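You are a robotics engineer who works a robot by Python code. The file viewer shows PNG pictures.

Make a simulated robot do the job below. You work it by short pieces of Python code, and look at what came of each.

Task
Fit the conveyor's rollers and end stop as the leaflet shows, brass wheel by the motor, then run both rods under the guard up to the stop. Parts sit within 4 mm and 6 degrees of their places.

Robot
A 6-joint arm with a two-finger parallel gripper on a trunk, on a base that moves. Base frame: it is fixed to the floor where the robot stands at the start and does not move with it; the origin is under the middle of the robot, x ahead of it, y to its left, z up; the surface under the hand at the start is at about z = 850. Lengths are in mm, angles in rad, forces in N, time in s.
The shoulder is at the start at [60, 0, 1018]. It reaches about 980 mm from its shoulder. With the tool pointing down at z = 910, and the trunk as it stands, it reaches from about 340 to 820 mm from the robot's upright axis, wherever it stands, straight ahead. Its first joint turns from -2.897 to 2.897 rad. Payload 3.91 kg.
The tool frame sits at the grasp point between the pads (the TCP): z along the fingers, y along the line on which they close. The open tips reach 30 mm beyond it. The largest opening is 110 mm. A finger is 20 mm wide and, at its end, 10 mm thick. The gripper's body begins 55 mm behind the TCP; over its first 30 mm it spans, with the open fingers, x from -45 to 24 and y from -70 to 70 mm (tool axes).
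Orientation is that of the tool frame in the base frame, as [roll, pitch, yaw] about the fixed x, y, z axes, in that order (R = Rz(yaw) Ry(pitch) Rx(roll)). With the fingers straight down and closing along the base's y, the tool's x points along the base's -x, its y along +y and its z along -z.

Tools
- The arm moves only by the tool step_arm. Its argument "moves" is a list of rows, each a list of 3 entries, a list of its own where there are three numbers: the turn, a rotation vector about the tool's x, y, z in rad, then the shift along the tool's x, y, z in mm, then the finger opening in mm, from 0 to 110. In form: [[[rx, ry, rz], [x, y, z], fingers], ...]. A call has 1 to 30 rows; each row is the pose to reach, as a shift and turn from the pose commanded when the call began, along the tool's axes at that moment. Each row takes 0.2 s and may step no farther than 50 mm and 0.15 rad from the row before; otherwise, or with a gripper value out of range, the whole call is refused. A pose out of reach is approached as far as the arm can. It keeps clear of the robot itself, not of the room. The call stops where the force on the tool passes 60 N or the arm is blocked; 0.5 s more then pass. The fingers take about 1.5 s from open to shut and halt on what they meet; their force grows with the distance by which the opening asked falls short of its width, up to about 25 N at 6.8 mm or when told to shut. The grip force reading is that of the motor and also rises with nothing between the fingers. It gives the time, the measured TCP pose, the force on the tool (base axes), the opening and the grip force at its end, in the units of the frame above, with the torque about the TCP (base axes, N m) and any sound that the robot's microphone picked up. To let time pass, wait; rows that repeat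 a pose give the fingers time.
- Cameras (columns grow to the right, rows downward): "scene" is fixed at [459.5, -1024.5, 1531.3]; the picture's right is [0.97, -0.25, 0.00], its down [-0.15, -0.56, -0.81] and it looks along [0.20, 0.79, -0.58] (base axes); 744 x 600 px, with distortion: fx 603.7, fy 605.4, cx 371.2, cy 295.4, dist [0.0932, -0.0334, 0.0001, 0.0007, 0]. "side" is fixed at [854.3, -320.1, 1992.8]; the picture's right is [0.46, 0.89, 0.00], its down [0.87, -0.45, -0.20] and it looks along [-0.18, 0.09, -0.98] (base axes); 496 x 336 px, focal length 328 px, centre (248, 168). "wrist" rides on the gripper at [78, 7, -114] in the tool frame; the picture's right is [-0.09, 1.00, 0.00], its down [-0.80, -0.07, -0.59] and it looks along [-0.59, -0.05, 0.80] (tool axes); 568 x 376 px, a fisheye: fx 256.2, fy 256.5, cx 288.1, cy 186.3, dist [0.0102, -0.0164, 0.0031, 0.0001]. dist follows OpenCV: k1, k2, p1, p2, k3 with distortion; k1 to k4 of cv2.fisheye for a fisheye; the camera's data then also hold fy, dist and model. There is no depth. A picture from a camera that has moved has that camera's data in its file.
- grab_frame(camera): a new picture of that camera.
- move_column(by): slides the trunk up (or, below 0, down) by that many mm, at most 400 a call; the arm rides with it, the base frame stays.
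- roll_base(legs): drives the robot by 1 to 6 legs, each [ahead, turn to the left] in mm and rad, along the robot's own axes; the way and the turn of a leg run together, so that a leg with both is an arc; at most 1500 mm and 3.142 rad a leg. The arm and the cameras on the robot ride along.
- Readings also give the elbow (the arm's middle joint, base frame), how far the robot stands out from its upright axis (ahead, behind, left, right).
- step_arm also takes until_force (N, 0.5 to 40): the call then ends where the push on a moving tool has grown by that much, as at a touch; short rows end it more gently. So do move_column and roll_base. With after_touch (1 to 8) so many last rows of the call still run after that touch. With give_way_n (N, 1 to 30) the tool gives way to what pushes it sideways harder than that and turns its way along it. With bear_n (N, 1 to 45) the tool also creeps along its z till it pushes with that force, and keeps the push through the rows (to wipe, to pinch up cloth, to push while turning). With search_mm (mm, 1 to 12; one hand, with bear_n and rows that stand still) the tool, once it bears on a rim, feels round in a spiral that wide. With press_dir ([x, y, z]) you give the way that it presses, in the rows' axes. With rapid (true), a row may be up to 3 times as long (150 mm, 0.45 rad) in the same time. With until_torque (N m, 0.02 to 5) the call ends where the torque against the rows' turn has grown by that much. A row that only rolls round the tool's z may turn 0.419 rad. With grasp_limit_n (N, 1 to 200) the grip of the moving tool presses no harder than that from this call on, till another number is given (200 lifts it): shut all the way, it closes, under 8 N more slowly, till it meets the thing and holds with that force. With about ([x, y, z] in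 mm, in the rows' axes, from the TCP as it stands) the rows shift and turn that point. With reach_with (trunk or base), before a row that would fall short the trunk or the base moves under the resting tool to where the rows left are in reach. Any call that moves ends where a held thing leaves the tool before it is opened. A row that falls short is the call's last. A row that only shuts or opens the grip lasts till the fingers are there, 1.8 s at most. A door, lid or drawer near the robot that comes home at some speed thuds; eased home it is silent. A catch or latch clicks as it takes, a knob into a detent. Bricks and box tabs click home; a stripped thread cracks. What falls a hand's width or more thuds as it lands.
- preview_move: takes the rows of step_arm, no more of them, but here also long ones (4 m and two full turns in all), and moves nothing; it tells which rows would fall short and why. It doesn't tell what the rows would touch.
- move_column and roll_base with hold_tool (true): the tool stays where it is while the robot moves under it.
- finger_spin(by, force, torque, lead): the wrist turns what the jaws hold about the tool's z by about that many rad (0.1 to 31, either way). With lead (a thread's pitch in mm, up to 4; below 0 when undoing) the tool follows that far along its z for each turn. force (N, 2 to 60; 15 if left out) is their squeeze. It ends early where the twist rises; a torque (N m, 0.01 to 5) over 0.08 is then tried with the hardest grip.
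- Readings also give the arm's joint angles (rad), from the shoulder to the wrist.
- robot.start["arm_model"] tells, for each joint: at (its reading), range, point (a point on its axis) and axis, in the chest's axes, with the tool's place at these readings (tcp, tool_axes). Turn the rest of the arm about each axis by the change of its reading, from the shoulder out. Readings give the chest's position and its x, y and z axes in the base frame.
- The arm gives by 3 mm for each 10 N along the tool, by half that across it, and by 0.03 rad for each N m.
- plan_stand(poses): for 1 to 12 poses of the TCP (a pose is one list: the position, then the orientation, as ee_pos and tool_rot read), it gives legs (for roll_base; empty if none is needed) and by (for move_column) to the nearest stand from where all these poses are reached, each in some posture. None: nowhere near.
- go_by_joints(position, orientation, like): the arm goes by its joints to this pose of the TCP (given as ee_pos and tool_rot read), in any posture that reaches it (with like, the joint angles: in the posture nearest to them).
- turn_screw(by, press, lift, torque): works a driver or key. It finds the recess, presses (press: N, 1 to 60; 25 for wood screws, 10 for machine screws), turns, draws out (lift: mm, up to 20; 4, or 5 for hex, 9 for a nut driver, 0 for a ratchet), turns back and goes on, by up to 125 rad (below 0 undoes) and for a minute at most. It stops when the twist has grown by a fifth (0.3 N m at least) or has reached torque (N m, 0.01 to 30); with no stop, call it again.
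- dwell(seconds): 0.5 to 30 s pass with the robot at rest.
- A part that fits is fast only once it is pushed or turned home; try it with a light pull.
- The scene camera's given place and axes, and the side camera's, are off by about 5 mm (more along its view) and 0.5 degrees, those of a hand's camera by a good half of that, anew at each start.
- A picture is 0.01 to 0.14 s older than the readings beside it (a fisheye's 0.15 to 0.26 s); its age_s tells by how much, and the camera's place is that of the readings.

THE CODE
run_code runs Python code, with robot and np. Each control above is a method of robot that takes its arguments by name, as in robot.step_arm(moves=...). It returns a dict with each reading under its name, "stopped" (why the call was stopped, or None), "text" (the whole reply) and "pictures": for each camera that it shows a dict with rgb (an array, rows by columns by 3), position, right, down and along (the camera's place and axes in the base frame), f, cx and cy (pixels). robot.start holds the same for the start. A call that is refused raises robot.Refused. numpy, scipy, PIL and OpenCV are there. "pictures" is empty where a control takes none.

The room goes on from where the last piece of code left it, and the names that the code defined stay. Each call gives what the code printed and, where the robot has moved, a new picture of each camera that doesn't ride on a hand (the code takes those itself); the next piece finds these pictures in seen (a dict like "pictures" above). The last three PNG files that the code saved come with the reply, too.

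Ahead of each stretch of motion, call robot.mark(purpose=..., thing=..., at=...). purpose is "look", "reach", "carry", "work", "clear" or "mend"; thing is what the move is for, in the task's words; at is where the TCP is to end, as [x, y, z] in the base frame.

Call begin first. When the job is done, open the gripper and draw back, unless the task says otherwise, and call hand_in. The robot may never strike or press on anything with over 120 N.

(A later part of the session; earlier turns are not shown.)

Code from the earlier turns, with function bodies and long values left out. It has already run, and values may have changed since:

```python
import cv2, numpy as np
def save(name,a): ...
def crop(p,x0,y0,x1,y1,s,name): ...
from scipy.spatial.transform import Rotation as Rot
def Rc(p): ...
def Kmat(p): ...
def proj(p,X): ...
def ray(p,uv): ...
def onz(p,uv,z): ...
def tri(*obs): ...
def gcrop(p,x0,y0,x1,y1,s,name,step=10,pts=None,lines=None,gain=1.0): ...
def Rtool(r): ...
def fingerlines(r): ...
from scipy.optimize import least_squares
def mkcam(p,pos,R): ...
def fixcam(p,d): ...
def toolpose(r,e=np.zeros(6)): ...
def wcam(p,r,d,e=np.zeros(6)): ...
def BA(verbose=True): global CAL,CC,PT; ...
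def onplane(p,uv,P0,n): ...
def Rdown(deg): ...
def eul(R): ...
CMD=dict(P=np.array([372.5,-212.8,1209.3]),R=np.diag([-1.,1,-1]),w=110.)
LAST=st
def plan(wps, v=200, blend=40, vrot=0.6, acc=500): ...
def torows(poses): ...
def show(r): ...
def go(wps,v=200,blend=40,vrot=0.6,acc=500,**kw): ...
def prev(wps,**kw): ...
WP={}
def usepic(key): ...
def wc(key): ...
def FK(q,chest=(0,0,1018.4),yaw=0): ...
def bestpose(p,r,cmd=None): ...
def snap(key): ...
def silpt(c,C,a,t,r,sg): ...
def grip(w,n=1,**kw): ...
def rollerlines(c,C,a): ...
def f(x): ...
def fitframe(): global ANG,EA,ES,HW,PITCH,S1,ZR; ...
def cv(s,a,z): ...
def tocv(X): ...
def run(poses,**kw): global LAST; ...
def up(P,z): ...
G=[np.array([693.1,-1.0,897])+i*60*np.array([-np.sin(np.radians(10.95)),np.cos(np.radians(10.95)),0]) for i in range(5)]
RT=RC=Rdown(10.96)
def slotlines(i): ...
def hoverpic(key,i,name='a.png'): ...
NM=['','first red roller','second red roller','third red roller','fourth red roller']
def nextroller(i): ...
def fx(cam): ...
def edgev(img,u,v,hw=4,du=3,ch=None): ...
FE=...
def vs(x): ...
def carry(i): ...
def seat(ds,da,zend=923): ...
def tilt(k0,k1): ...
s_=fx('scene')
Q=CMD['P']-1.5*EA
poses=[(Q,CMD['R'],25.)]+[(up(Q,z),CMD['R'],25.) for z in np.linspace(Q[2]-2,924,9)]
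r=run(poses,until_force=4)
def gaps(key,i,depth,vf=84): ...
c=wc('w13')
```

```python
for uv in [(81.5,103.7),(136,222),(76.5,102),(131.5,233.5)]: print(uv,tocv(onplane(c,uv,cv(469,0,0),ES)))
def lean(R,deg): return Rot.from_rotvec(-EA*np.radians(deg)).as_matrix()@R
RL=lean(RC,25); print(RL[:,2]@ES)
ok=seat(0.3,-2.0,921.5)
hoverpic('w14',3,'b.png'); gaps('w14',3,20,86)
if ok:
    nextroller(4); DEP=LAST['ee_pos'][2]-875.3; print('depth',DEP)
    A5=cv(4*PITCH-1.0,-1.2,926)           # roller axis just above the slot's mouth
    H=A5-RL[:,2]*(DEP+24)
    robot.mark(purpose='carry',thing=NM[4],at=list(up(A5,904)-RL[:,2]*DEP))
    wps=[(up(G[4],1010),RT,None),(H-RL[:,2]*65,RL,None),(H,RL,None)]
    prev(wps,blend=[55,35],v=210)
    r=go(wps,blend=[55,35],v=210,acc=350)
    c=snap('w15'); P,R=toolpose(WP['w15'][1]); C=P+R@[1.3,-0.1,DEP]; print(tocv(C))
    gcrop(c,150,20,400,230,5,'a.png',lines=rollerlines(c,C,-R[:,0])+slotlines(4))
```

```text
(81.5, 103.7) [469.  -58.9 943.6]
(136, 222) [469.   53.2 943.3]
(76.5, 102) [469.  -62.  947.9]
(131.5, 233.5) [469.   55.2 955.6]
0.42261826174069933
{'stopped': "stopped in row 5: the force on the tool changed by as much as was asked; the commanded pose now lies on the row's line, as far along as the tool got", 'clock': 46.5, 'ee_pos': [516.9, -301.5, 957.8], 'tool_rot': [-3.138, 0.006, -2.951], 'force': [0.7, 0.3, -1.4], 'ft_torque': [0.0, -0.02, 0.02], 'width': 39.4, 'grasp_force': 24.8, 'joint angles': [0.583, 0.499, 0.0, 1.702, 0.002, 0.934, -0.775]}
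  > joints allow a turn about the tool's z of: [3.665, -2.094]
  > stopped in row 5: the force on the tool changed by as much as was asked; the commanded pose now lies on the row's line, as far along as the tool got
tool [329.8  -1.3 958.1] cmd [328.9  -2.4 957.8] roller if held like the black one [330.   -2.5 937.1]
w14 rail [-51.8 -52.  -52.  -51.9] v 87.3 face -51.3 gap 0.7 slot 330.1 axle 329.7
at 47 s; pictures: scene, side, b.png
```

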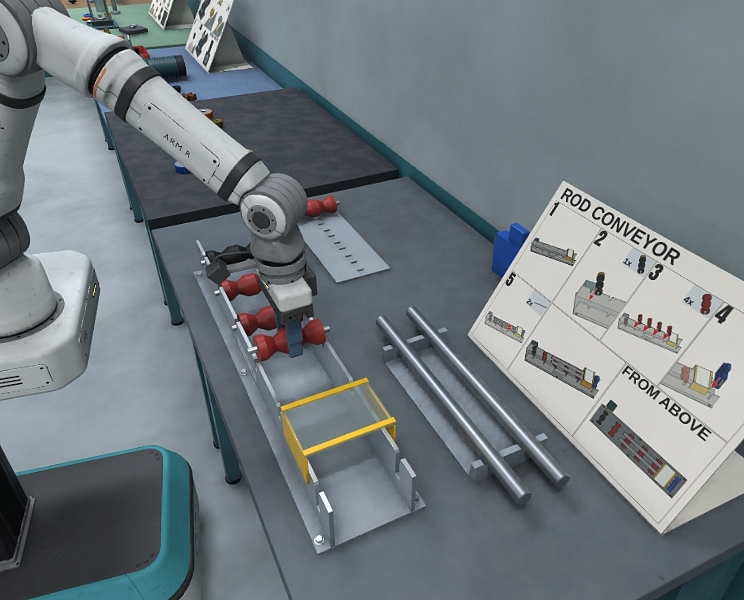

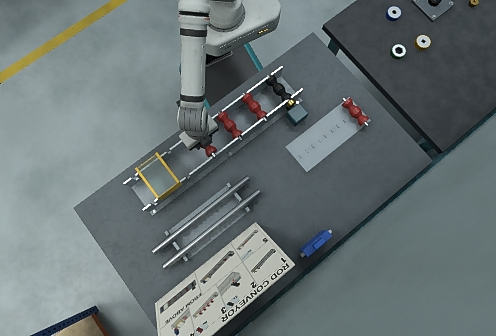

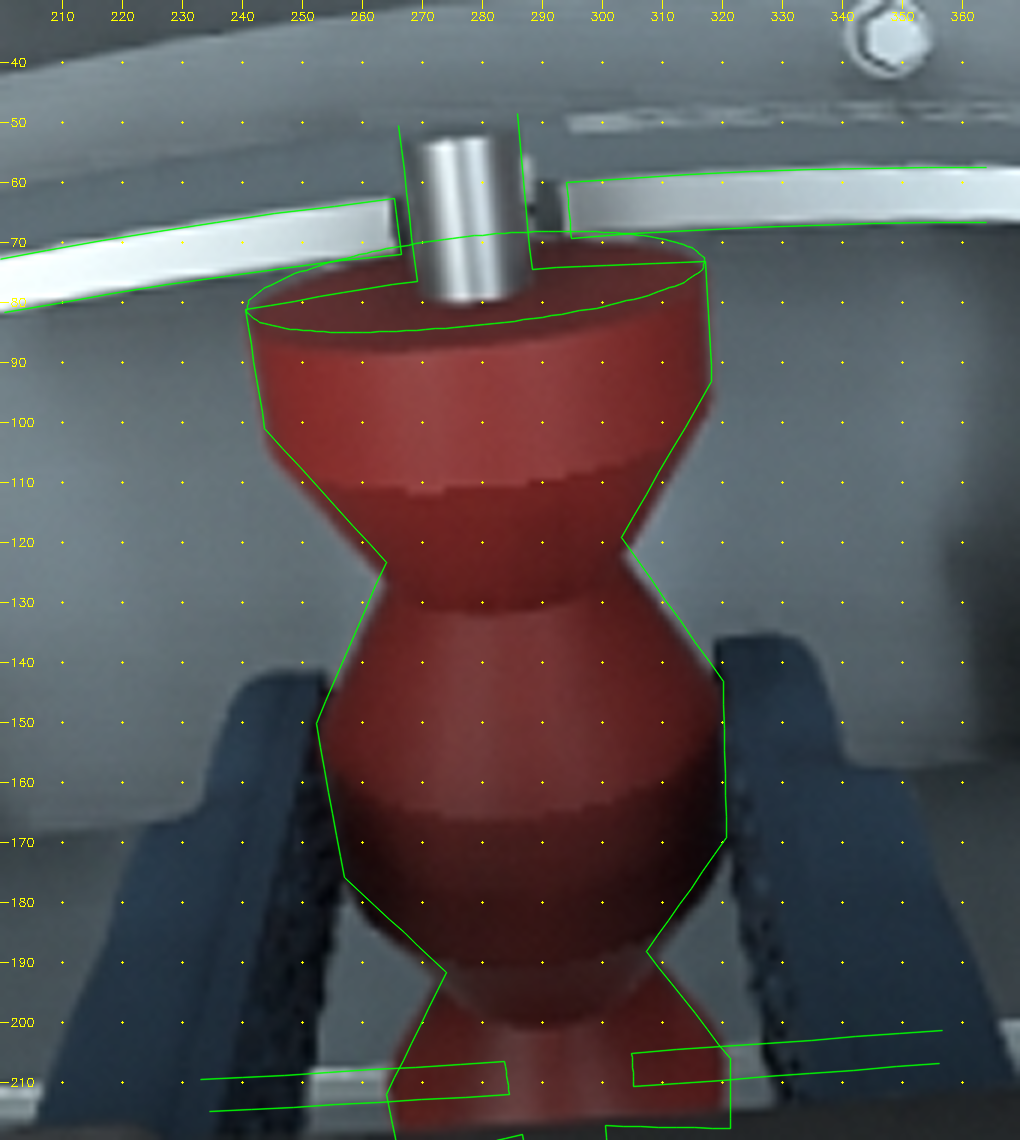

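```python
Q=CMD['P']+1.0*EA
poses=[(Q,CMD['R'],25.)]+[(up(Q,z),CMD['R'],25.) for z in np.linspace(Q[2]-2,920.5,9)]
r=run(poses,until_force=4)
hoverpic('w15',3,'b.png'); gaps('w15',3,20,86)
if r['ee_pos'][2]<928:
    nextroller(4); DEP=LAST['ee_pos'][2]-875.3; print('depth',DEP)
    A5=cv(4*PITCH-1.0,-1.0,926)           # roller axis just above the slot's mouth
    H=A5-RL[:,2]*(DEP+19)
    robot.mark(purpose='carry',thing=NM[4],at=list(up(A5,904)-RL[:,2]*DEP))
    wps=[(up(G[4],1010),RT,None),(H-RL[:,2]*70,RL,None),(H,RL,None)]
    prev(wps,blend=[55,35],v=210)
    r=go(wps,blend=[55,35],v=220,acc=220)
    c=snap('w16'); P,R=toolpose(WP['w16'][1]); C=P+R@[1.3,-0.1,DEP]; print(tocv(C))
    gcrop(c,150,20,400,230,5,'a.png',lines=rollerlines(c,C,-R[:,0])+slotlines(4))
```

```text
{'stopped': "stopped in row 4: the force on the tool changed by as much as was asked; the commanded pose now lies on the row's line, as far along as the tool got", 'clock': 47.8, 'ee_pos': [517.0, -302.1, 957.2], 'tool_rot': [-3.138, 0.006, -2.951], 'force': [-0.9, 0.2, -1.5], 'ft_torque': [0.01, 0.0, 0.01], 'width': 39.4, 'grasp_force': 25.2, 'joint angles': [0.583, 0.501, 0.0, 1.702, 0.002, 0.932, -0.775]}
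  > joints allow a turn about the tool's z of: [3.665, -2.094]
  > stopped in row 4: the force on the tool changed by as much as was asked; the commanded pose now lies on the row's line, as far along as the tool got
tool [329.5  -1.  957.5] cmd [328.9  -1.4 957.2] roller if held like the black one [329.7  -2.2 936.5]
w15 rail [-51.5 -51.8 -51.7 -51.7] v 88.5 face -50.4 gap 1.3 slot 329.8 axle 329.5
at 48 s; pictures: scene, side, b.png
```

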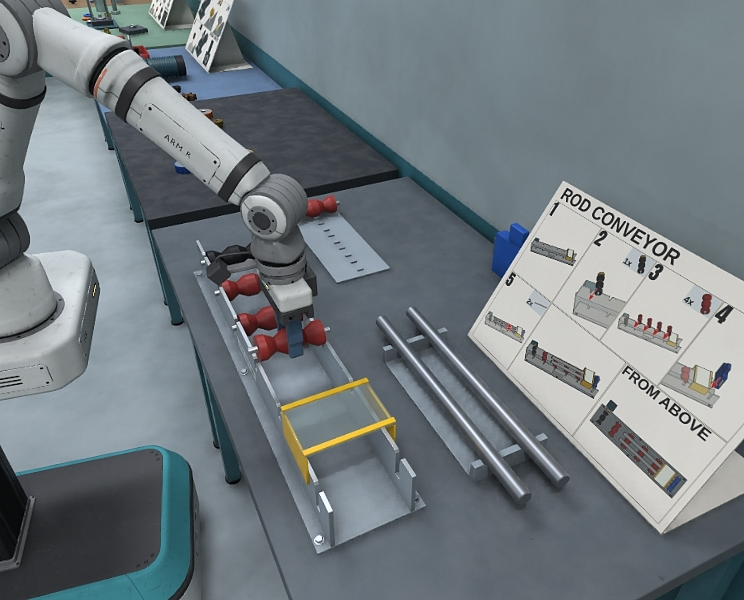

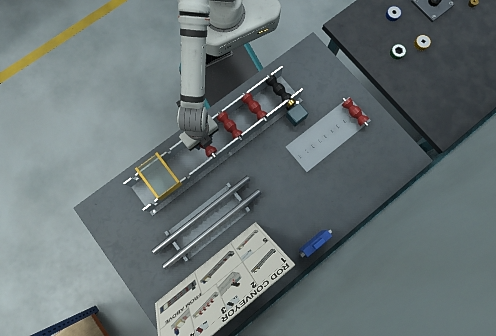

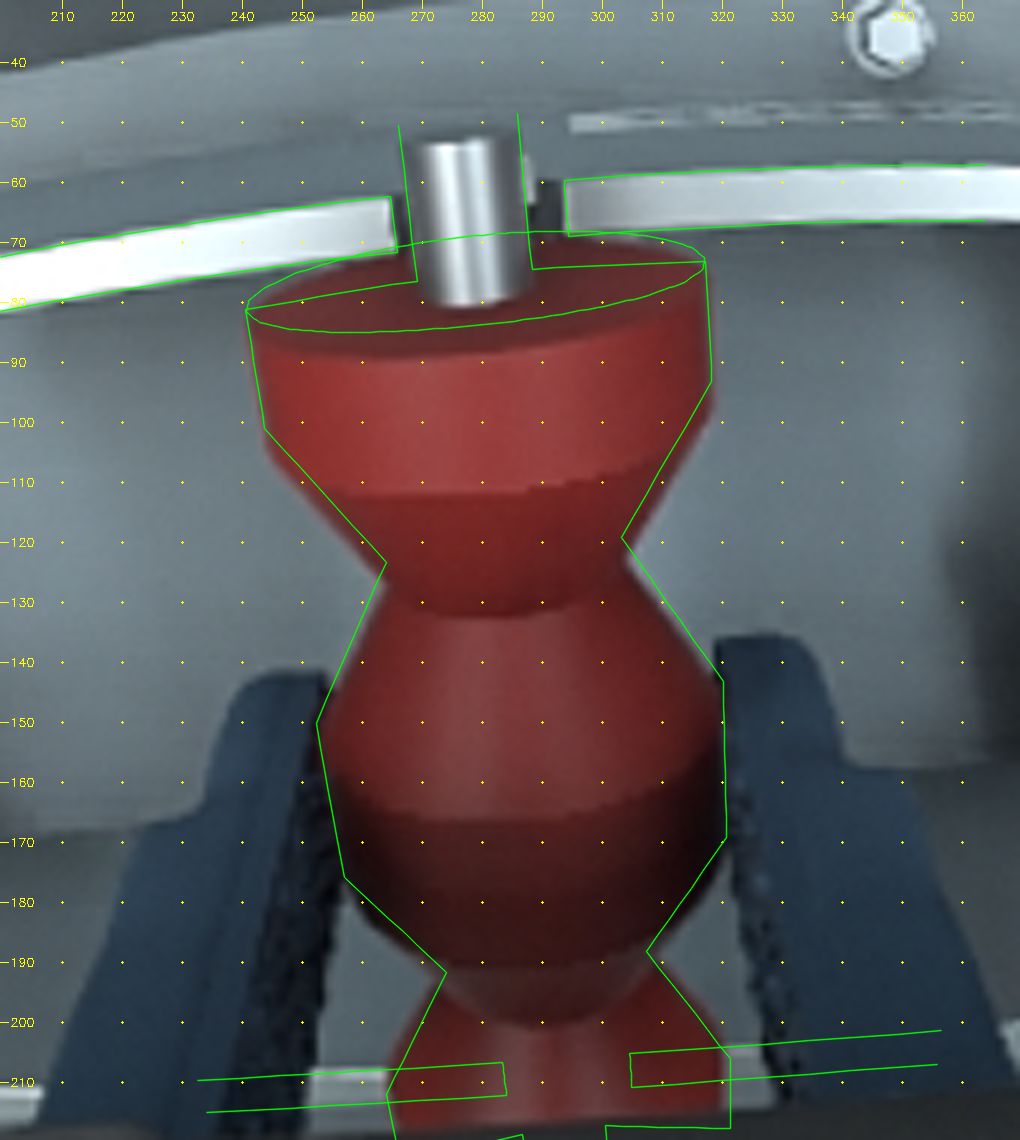

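```python
Q=CMD['P']+1.4*EA; R0_=CMD['R']; cc=np.array([0,0,35.])
poses=[(Q+[0,0,0.6],R0_,25.)]
for z in np.linspace(Q[2]-2,921,9):
    Rn=R0_@Rot.from_rotvec([0,-0.036*np.clip((950-z)/16,0,1),0]).as_matrix()
    poses.append((up(Q,z)+R0_@cc-Rn@cc,Rn,25.))
r=run(poses,until_force=5)
hoverpic('w16',3,'b.png'); gaps('w16',3,20,88);
```

```text
{'stopped': "stopped in row 10: the force on the tool changed by as much as was asked; the commanded pose now lies on the row's line, as far along as the tool got", 'clock': 50.5, 'ee_pos': [517.7, -301.0, 924.3], 'tool_rot': [-3.135, 0.04, -2.951], 'force': [0.0, 0.1, -1.3], 'ft_torque': [0.01, -0.03, 0.02], 'width': 39.4, 'grasp_force': 25.0, 'joint angles': [0.592, 0.536, 0.0, 1.749, 0.031, 0.824, -0.805]}
  > joints allow a turn about the tool's z of: [3.84, -2.094]
  > stopped in row 10: the force on the tool changed by as much as was asked; the commanded pose now lies on the row's line, as far along as the tool got
tool [329.8  -0.5 923.9] cmd [328.9  -1.3 924.3] roller if held like the black one [330.   -1.  902.9]
w16 rail [-51.4 -51.4 -51.5 -51.6] v 88.5 face -50.4 gap 1.1 slot 330.0 axle 329.8
at 51 s; pictures: scene, side, b.png
```

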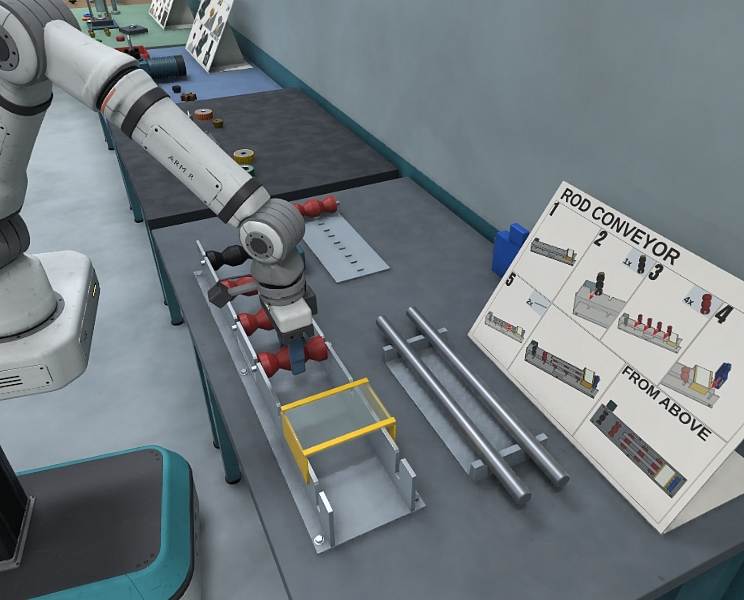

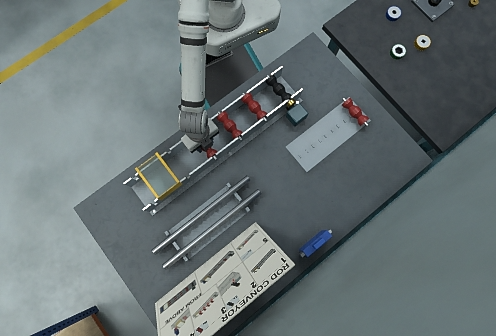

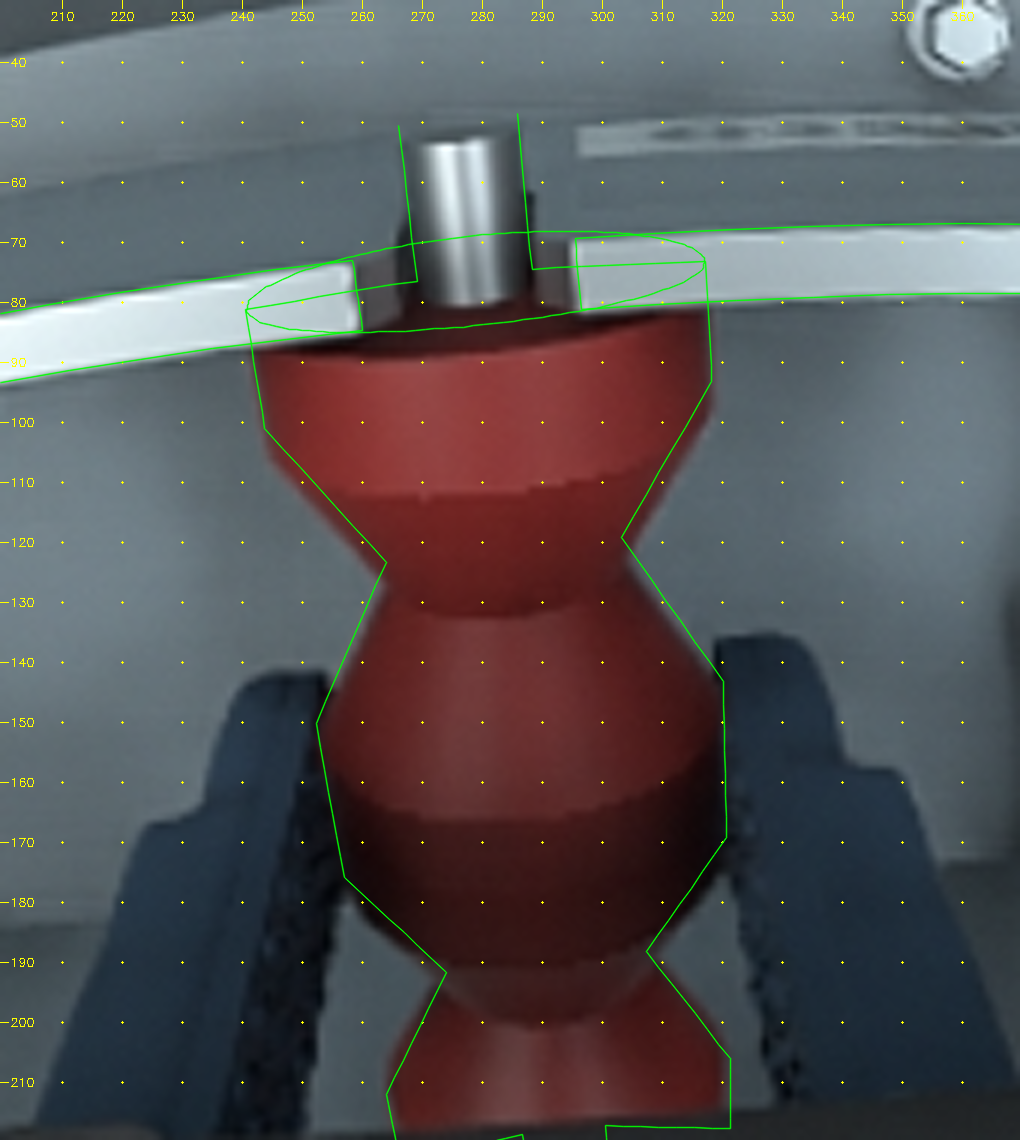

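```python
nextroller(4); DEP=LAST['ee_pos'][2]-875.3; print('depth',DEP)
c=snap('w17'); P,R=toolpose(WP['w17'][1])
ve=edgev(c['rgb'],279,85,hw=4.5); X=onplane(c,(279,ve),P+R@[0,0,DEP-20],R[:,2]); XO=(R.T@(X-P))[0]-50.8; print('v',ve,'in-hand x',XO)
assert abs(XO)<4
INH=np.array([XO,0,DEP])
def rp(a,z,phi,ds0=-0.8):
    R=Rot.from_rotvec(-ES*phi).as_matrix()@RL
    return cv(4*PITCH+ds0-max(0,z-926)*np.tan(np.radians(25)),a,z)-R@INH,R
H,RH=rp(-0.7,947,0.08); print('far end dz',(-RH[:,0]*51)[2]); assert (-RH[:,0])[2]<0
robot.mark(purpose='carry',thing=NM[4],at=list(rp(0,904,0)[0]))
wps=[(up(G[4],1010),RT,None),(H-RH[:,2]*65,RH,None),(H,RH,None)]
prev(wps,blend=[55,35],v=210)
r=go(wps,blend=[55,35],v=220,acc=220)
c=snap('w18'); P,R=toolpose(WP['w18'][1]); C=P+R@INH; print(tocv(C),tocv(CMD['P']+CMD['R']@INH))
gcrop(c,150,20,400,230,5,'a.png',lines=rollerlines(c,C,-R[:,0])+slotlines(4));
```

```text
{'stopped': None, 'clock': 51.3, 'ee_pos': [517.9, -301.0, 924.1], 'tool_rot': [-3.135, 0.04, -2.951], 'force': [-0.2, 0.7, -0.5], 'ft_torque': [0.01, 0.0, -0.01], 'width': 54.0, 'grasp_force': 0.0, 'joint angles': [0.592, 0.538, 0.0, 1.747, 0.031, 0.824, -0.805]}
  > mean force: [-0.14, 0.07, -0.74]
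  > joints allow a turn about the tool's z of: [3.84, -2.094]
  off [ 1.4  0.  -0.2] [-0.0057 -0.0052 -0.0009]
{'stopped': None, 'clock': 56.0, 'ee_pos': [648.4, 234.1, 897.2], 'tool_rot': [-3.135, 0.002, -2.95], 'force': [0.2, 0.5, -0.7], 'ft_torque': [-0.01, -0.01, 0.04], 'width': 54.0, 'grasp_force': 0.1, 'joint angles': [-0.38, 0.771, 0.0, 1.396, -0.007, 0.974, 0.195]}
  > joints allow a turn about the tool's z of: [2.793, -3.142]
  off [ 0.9 -0.5  0.2] [-0.0061 -0.0032  0.0003]
{'stopped': None, 'clock': 56.7, 'ee_pos': [647.0, 233.7, 897.6], 'tool_rot': [-3.135, 0.0, -2.952], 'force': [-0.7, -1.1, -0.2], 'ft_torque': [-0.01, 0.03, -0.03], 'width': 39.1, 'grasp_force': 25.5, 'joint angles': [-0.382, 0.768, 0.0, 1.4, -0.009, 0.974, 0.195]}
  > mean force: [-0.28, -0.19, 0.04]
  > joints allow a turn about the tool's z of: [2.793, -3.142]
  off [-0.5 -0.9  0.6] [-0.0065 -0.0012 -0.0017]
depth 22.300000000000068
v 86.3 in-hand x -0.9965886125530403
far end dz -4.076838394796707
21 every row is in reach
{'stopped': None, 'clock': 61.7, 'ee_pos': [536.1, -390.0, 967.2], 'tool_rot': [-2.705, -0.081, -2.954], 'force': [-0.4, -1.0, -2.4], 'ft_torque': [0.01, 0.01, -0.02], 'width': 39.1, 'grasp_force': 25.2, 'joint angles': [0.567, 0.55, 0.0, 1.649, -0.543, 0.763, -0.41]}
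  > joints allow a turn about the tool's z of: [3.316, -2.618]
  off [ 1.2  0.1 -0. ] [-0.0004  0.0009 -0.0037]
[429.7  -0.2 947. ] [429.2  -0.7 947. ]
at 62 s; pictures: scene, side, a.png
```

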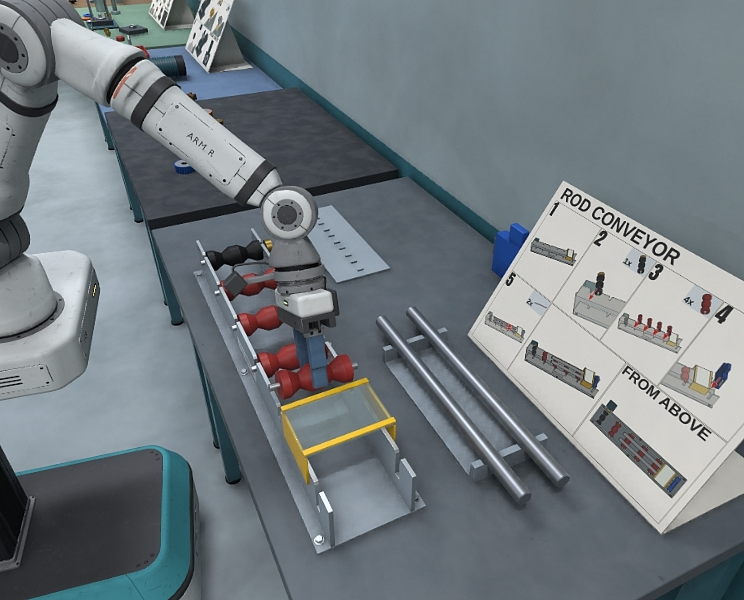

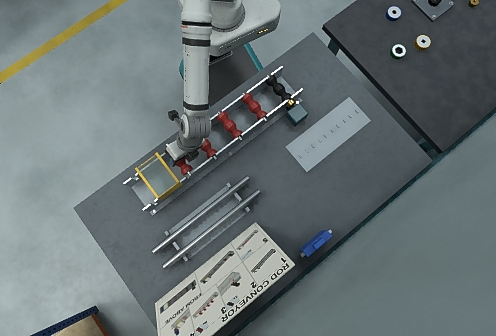

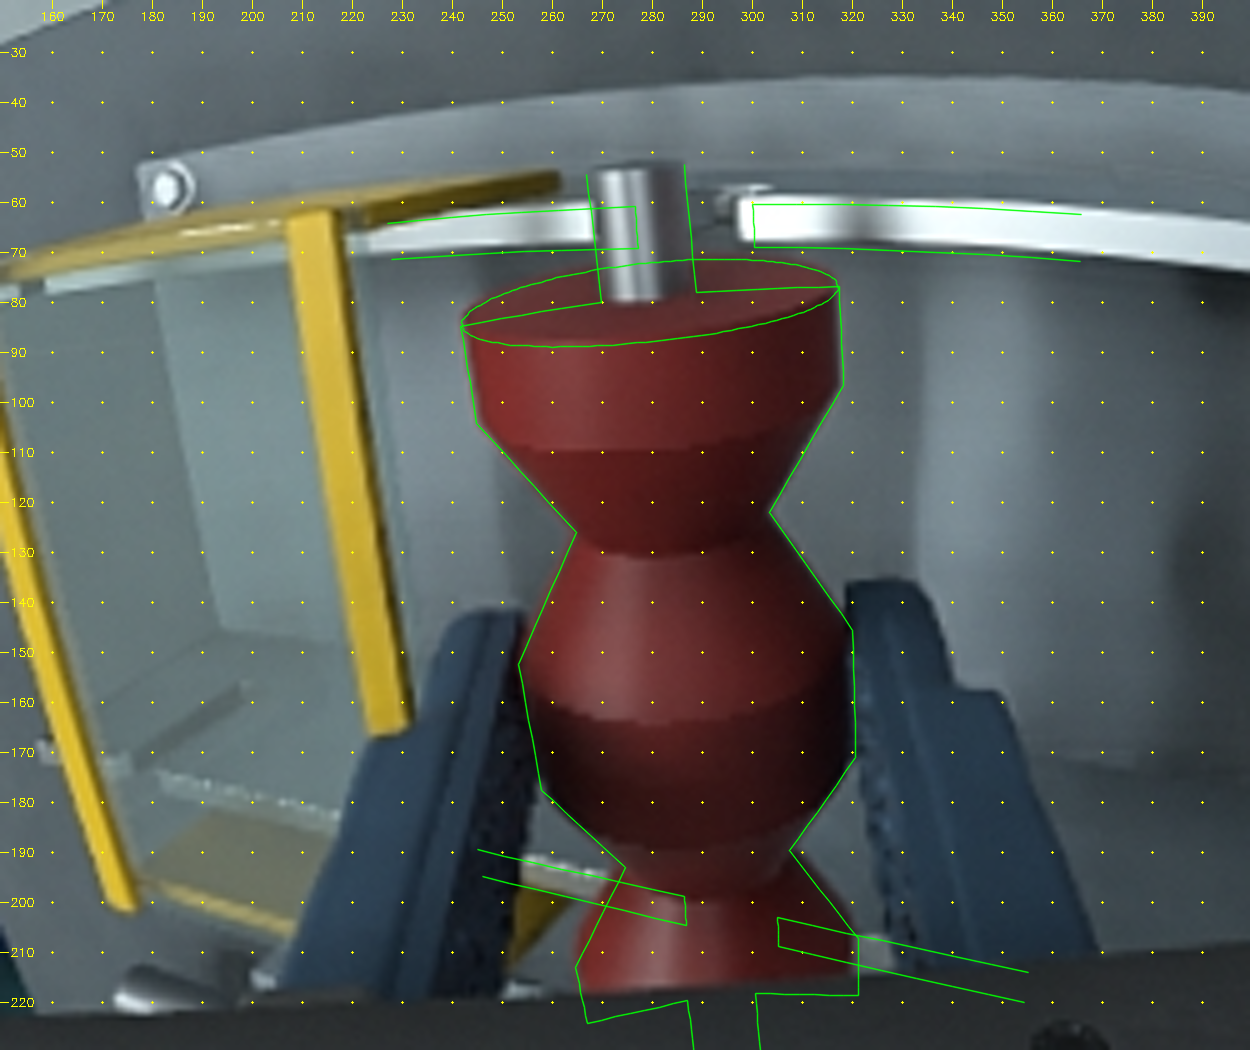

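```python
path=[(-0.3,943,.08),(0.2,939,.08),(1.9,936.5,.08),(2.1,934,.08),(1.9,930.5,.07),(1.0,926,.04),(0.3,921.5,.015),(0,917,0),(0,912.5,0),(0,908,0),(0,904,0),(0,900.5,0)]
r=run([rp(a-1.0,z,ph,0.4)+(25.,) for a,z,ph in path],until_force=7)
c=snap('w19'); P,R=toolpose(WP['w19'][1]); C=P+R@INH; print(tocv(C),tocv(CMD['P']+CMD['R']@INH))
gcrop(c,150,20,400,230,5,'a.png',lines=rollerlines(c,C,-R[:,0])+slotlines(4))
s_=fx('scene')
gcrop(s_,240,330,400,450,8,'b.png',gain=1.2,lines=sum([rollerlines(s_,cv(i*PITCH,0,904),EA) for i in (3,4)],[]));
```

```text
{'stopped': "stopped in row 12: the force on the tool changed by as much as was asked; the commanded pose now lies on the row's line, as far along as the tool got", 'clock': 64.9, 'ee_pos': [535.8, -401.0, 924.3], 'tool_rot': [-2.701, -0.001, -2.947], 'force': [0.1, 0.6, 0.2], 'ft_torque': [0.0, -0.04, -0.05], 'width': 39.1, 'grasp_force': 25.3, 'joint angles': [0.602, 0.595, 0.0, 1.705, -0.565, 0.592, -0.36]}
  > joints allow a turn about the tool's z of: [3.316, -2.618]
  > stopped in row 12: the force on the tool changed by as much as was asked; the commanded pose now lies on the row's line, as far along as the tool got
[440.8  -0.5 904.3] [440.2  -1.  904.1]
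at 65 s; pictures: scene, side, a.png, b.png
```

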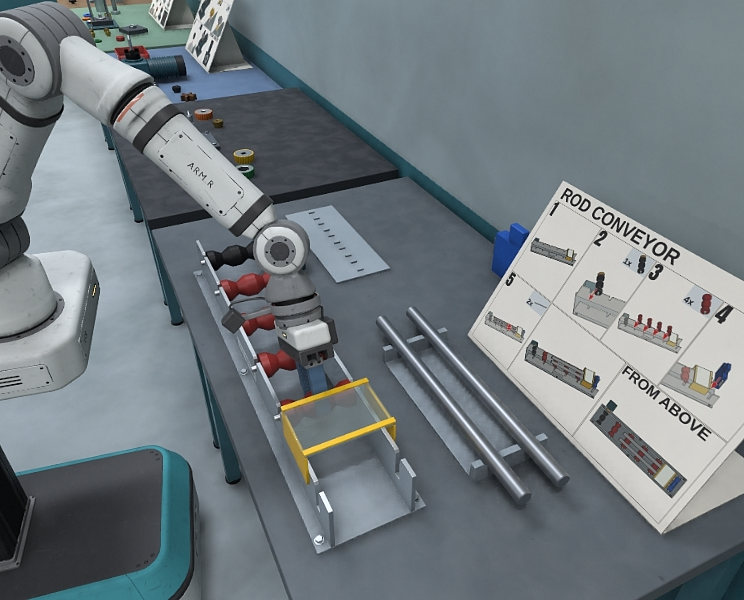

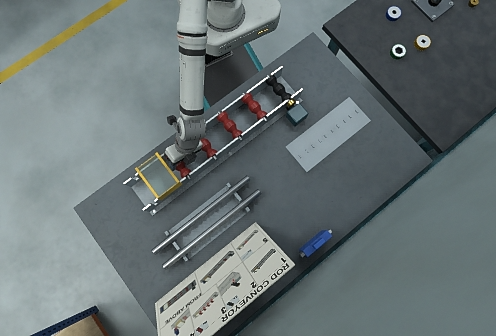

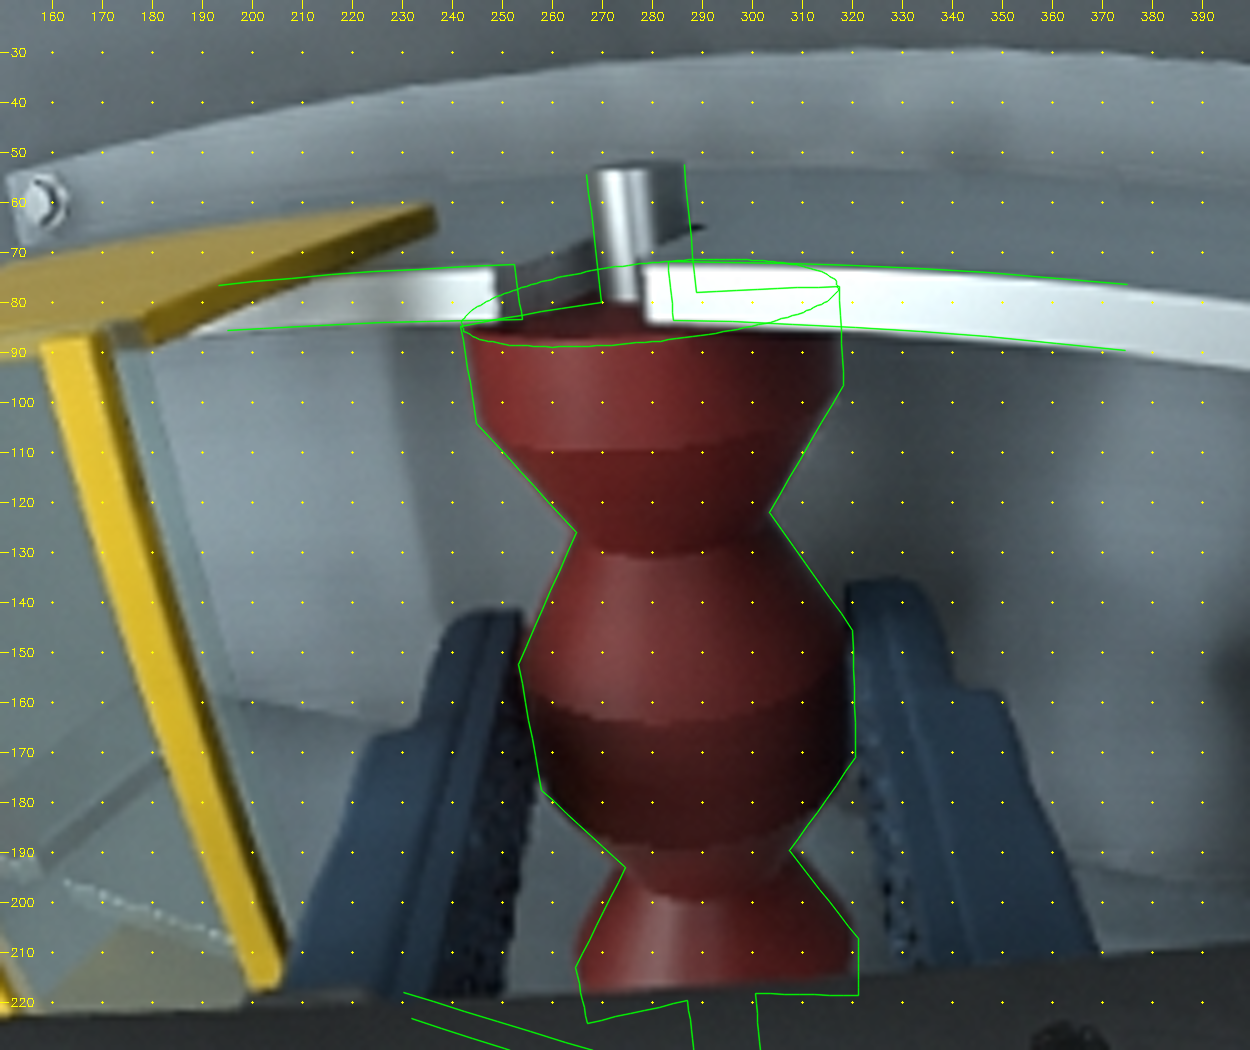

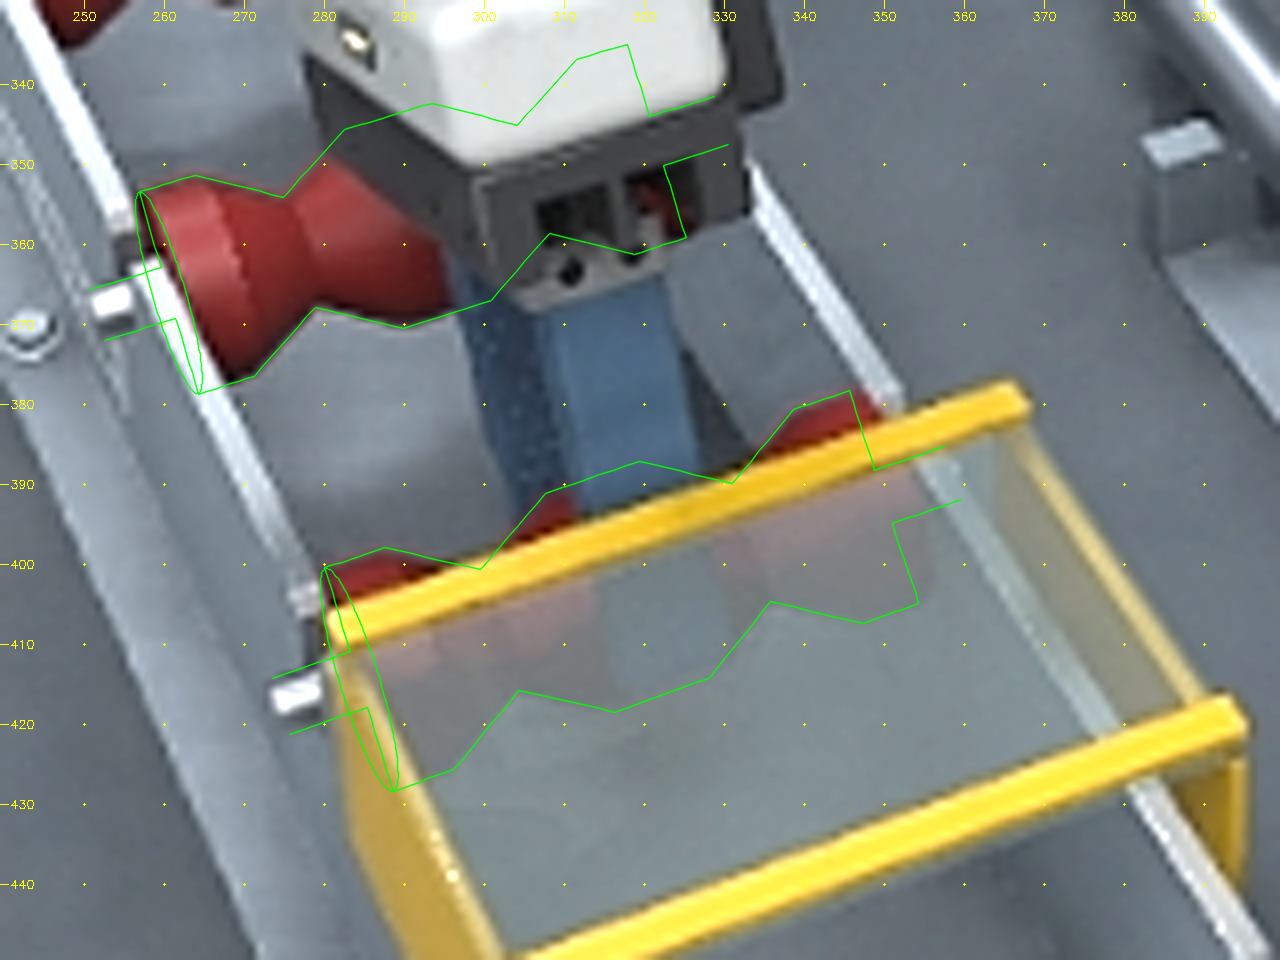

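```python
gcrop(CC['sc'],290,70,520,270,5,'a.png',gain=1.6)
gcrop(CC['sd'],220,90,496,336,4,'b.png',gain=2.2)
gcrop(CC['w0'],250,0,420,60,7,'c.png',gain=1.2)
for k in ('tab','stopc1','stopc2','stopb1','leafBL','leafTL','leafBR','tabc','rod1a','rod1b','rod2a','rod2b','NS','FS','NE'): print(k,tocv(PT[k]))
print(tocv(np.zeros(3)), LAST['stands out'])
```

```text
tab [249.4 484.1 970.5]
stopc1 [198.  474.5 937.1]
stopc2 [197.5 496.3 937.2]
stopb1 [196.9 473.5 851.5]
leafBL [355.4 311.7 854.4]
leafTL [ 354.2  463.2 1113.8]
leafBR [775.5 312.7 853.6]
tabc [-274.5  538.8  846.6]
rod1a [281.3 179.8 879. ]
rod1b [681.2 180.3 879. ]
rod2a [280.9 240.2 878.9]
rod2b [681.2 240.3 879. ]
NS [580.9 -54.6 918.2]
FS [580.6  55.9 918.2]
NE [618.7 -54.8 918.3]
[ -64.8 -451.1    0. ] [578.0, 260.0, 263.0, 442.0]
at 65 s; pictures: a.png, b.png, c.png
```

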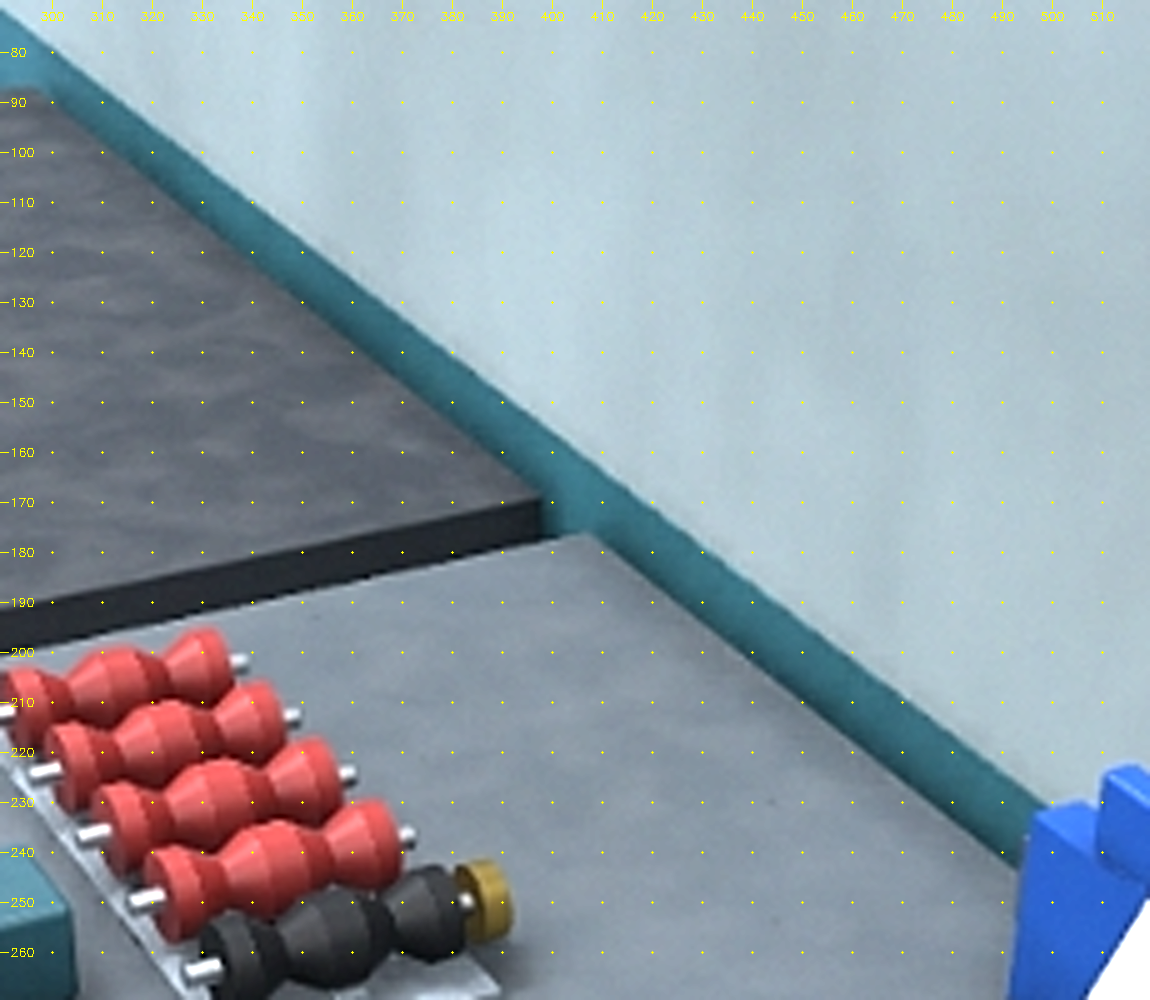

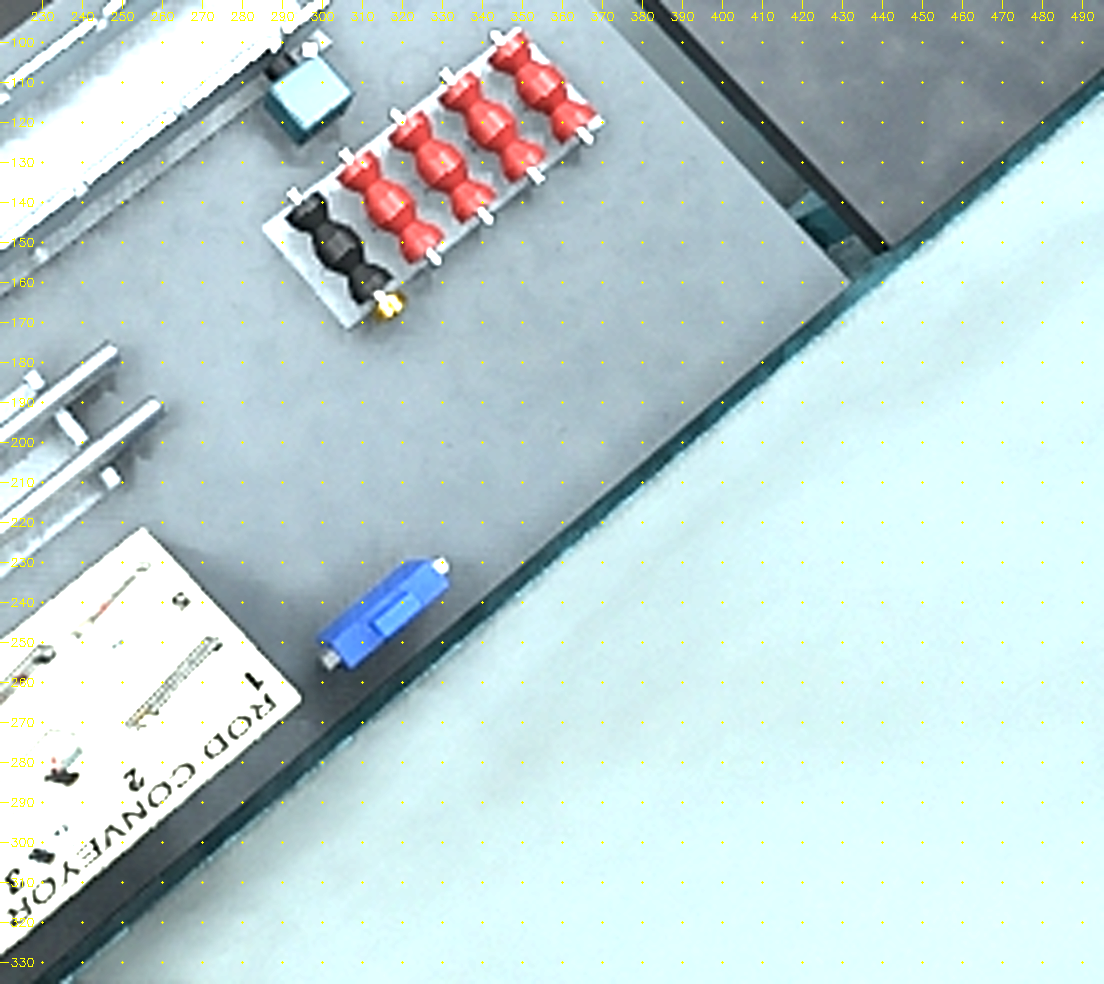

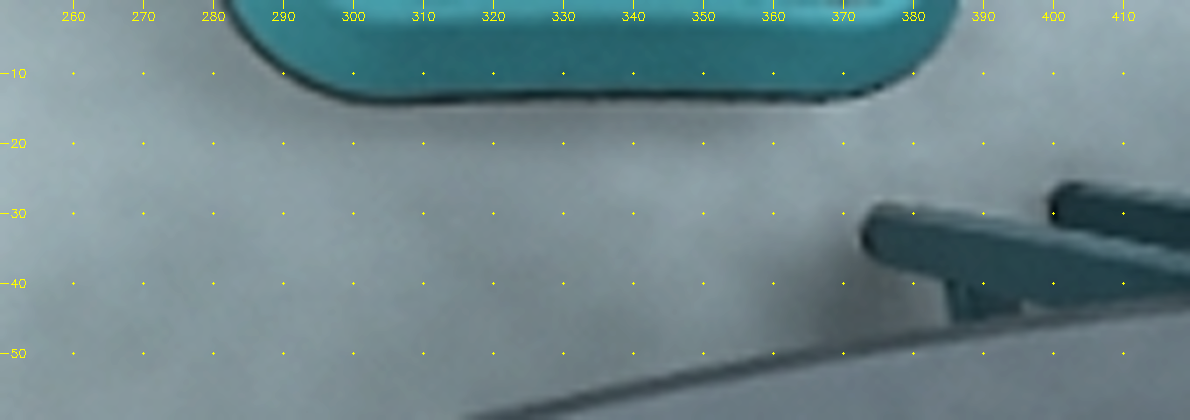

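```python
def lineplane(c,a,b):
    n=np.cross(ray(c,a),ray(c,b)); return c['position'],n/np.linalg.norm(n)
P0,n=lineplane(CC['sc'],(310,86),(498,230))
for uv in [(495,112),(400,193),(300,279),(240,334)]: print('wall',tocv(onplane(CC['sd'],uv,P0,n)))
for uv in [(340,238.5),(270,298)]: print('table back',tocv(onz(CC['sd'],uv,850)))
P0,n=lineplane(CC['sc'],(191,470),(192,560))
for uv in [(305,13.8),(365,13.8)]: print('base front',onplane(CC['w0'],uv,P0,n).round())
zb=onplane(CC['w0'],(335,13.3),P0,n)[2]
for uv in [(380,10),(386,2),(290,9),(282,0)]: print('base corner',onz(CC['w0'],uv,zb).round())
print('led',tri((CC['sc'],np.array((94,292))),(CC['sd'],np.array((262,30.5)))))
print('logo',tri((CC['sc'],np.array((85,336))),(CC['sd'],np.array((227.5,47)))))
for uv in [(84,372),(99,290),(78,338),(90,262)]: print('chest',onplane(CC['sc'],uv,[170,0,0],np.array([1.,0,0])).round())
for uv in [(58,389),(0,399),(50,350)]: print('chest side',onplane(CC['sc'],uv,[0,-170,0],np.array([0,1.,0])).round())
for uv in [(217,55.5),(204,51),(274,30),(280,5)]: print('chest sd',onz(CC['sd'],uv,770).round(),onz(CC['sd'],uv,840).round())
# gripper outline
P,R=toolpose(WP['w0'][1])
for uv in [(164.5,31),(174,45),(175,49),(164,44),(168,54)]: print('body',[(R.T@(onz(CC['sd'],uv,P[2]+h)-P)).round() for h in (55,85,120)])
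for uv in [(33,60),(47,43),(63,57),(48,73),(97,50),(160,50),(105,75),(86,10),(152,10),(178,85),(178,113)]: print('hand',(R.T@(onplane(CC['sc'],uv,P,R[:,1])-P)).round())
gcrop(CC['sc'],20,0,200,210,5,'a.png',gain=1.4);
```

```text
wall [-556.8  544.6  883.8]
wall [-88.  543.3 884. ]
wall [357.3 544.1 882.3]
wall [611.2 553.9 873.2]
table back [164.6 535.1 850. ]
table back [471.2 534.3 850. ]
base front [ 256. -133.  188.]
base front [257. 121. 190.]
base corner [236. 187. 198.]
base corner [197. 215. 198.]
base corner [ 231. -193.  198.]
base corner [ 188. -221.  198.]
led (array([169.9, 113.7, 806.9]), [array([-0.2, -0. ]), array([0. , 0.1])])
logo (array([173.4, -43.6, 814.5]), [array([1. , 0.3]), array([-0.1, -0.5])])
chest [ 170. -110.  786.]
chest [170. 156. 783.]
chest [170. -77. 838.]
chest [170. 158. 852.]
chest side [ 143. -170.  809.]
chest side [  59. -170.  810.]
chest side [ 154. -170.  892.]
chest sd [164. -89. 770.] [ 204. -102.  840.]
chest sd [ 122. -127.  770.] [ 164. -138.  840.]
chest sd [169. 172. 770.] [208. 144. 840.]
chest sd [ 77. 251. 770.] [122. 219. 840.]
body [array([ 47., -52., -55.]), array([ 25., -54., -85.]), array([  -1.,  -57., -120.])]
body [array([  2., -48., -55.]), array([-18., -50., -85.]), array([ -42.,  -53., -120.])]
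body [array([ -9., -50., -55.]), array([-29., -52., -85.]), array([ -52.,  -55., -120.])]
body [array([ 15., -68., -55.]), array([ -5., -70., -85.]), array([ -29.,  -71., -120.])]
body [array([-14., -71., -55.]), array([-33., -72., -85.]), array([ -56.,  -74., -120.])]
hand [ 100.   -0. -125.]
hand [  80.   -0. -142.]
hand [  69.   -0. -127.]
hand [  89.    0. -110.]
hand [  31.    0. -133.]
hand [ -38.    0. -130.]
hand [  30.   -0. -105.]
hand [  31.   -0. -174.]
hand [ -38.   -0. -172.]
hand [-50.  -0. -88.]
hand [-44.  -0. -54.]
at 65 s; pictures: a.png
```

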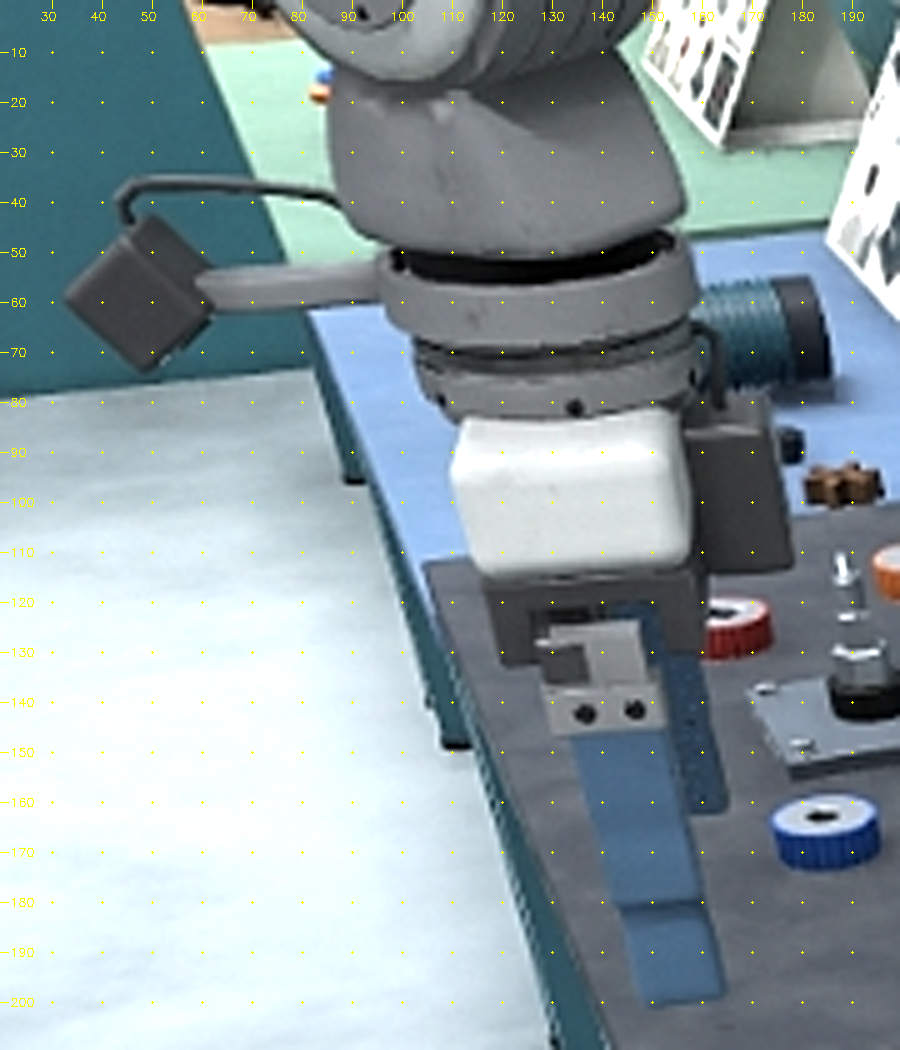

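```python
BETA=np.radians(29)
RS=Rot.from_rotvec(ES*BETA).as_matrix()@RC; print(RS[:,2]@EA, RS[:,0]@EA); assert RS[:,2]@EA>0
robot.mark(purpose='clear',thing=NM[4],at=list(CMD['P']-CMD['R'][:,2]*60))
grip(49)
robot.mark(purpose='reach',thing='end stop',at=list(cv(249,485,957)-RS[:,2]*18))
wps=[(CMD['P']-CMD['R'][:,2]*95,None,49),(cv(249,300,1050),RS,62)]
prev(wps,blend=40)
r=go(wps,blend=40,v=190,acc=350)
c=snap('w20')
gcrop(c,60,0,420,240,4,'a.png',step=20,gain=1.4,pts=[PT[k] for k in ('tab','stopc1','stopc2','stopb1')])
gcrop(c,230,70,350,190,9,'b.png',gain=1.6);
```

```text
0.48480962024633695 -0.8746197058000126
{'stopped': None, 'clock': 65.7, 'ee_pos': [535.9, -401.0, 924.0], 'tool_rot': [-2.701, -0.001, -2.947], 'force': [0.0, 0.1, -0.4], 'ft_torque': [-0.02, -0.01, -0.01], 'width': 49.0, 'grasp_force': 0.0, 'joint angles': [0.6, 0.595, 0.0, 1.705, -0.565, 0.592, -0.36]}
  > mean force: [-0.18, 0.12, 0.41]
  > joints allow a turn about the tool's z of: [3.316, -2.618]
  off [ 0.8  0.2 -0.3] [-0.0044  0.0001  0.0033]
13 every row is in reach
{'stopped': None, 'clock': 69.1, 'ee_pos': [796.9, -164.9, 1050.2], 'tool_rot': [-3.135, 0.507, -2.945], 'force': [0.3, 0.7, 0.1], 'ft_torque': [0.02, -0.01, 0.03], 'width': 62.6, 'grasp_force': 0.1, 'joint angles': [0.279, 0.738, 0.0, 1.093, 0.288, 0.867, -0.611]}
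  > joints allow a turn about the tool's z of: [3.491, -2.269]
  off [-0.2  0.5  0.2] [-0.0055 -0.0019  0.0021]
at 69 s; pictures: scene, side, a.png, b.png
```

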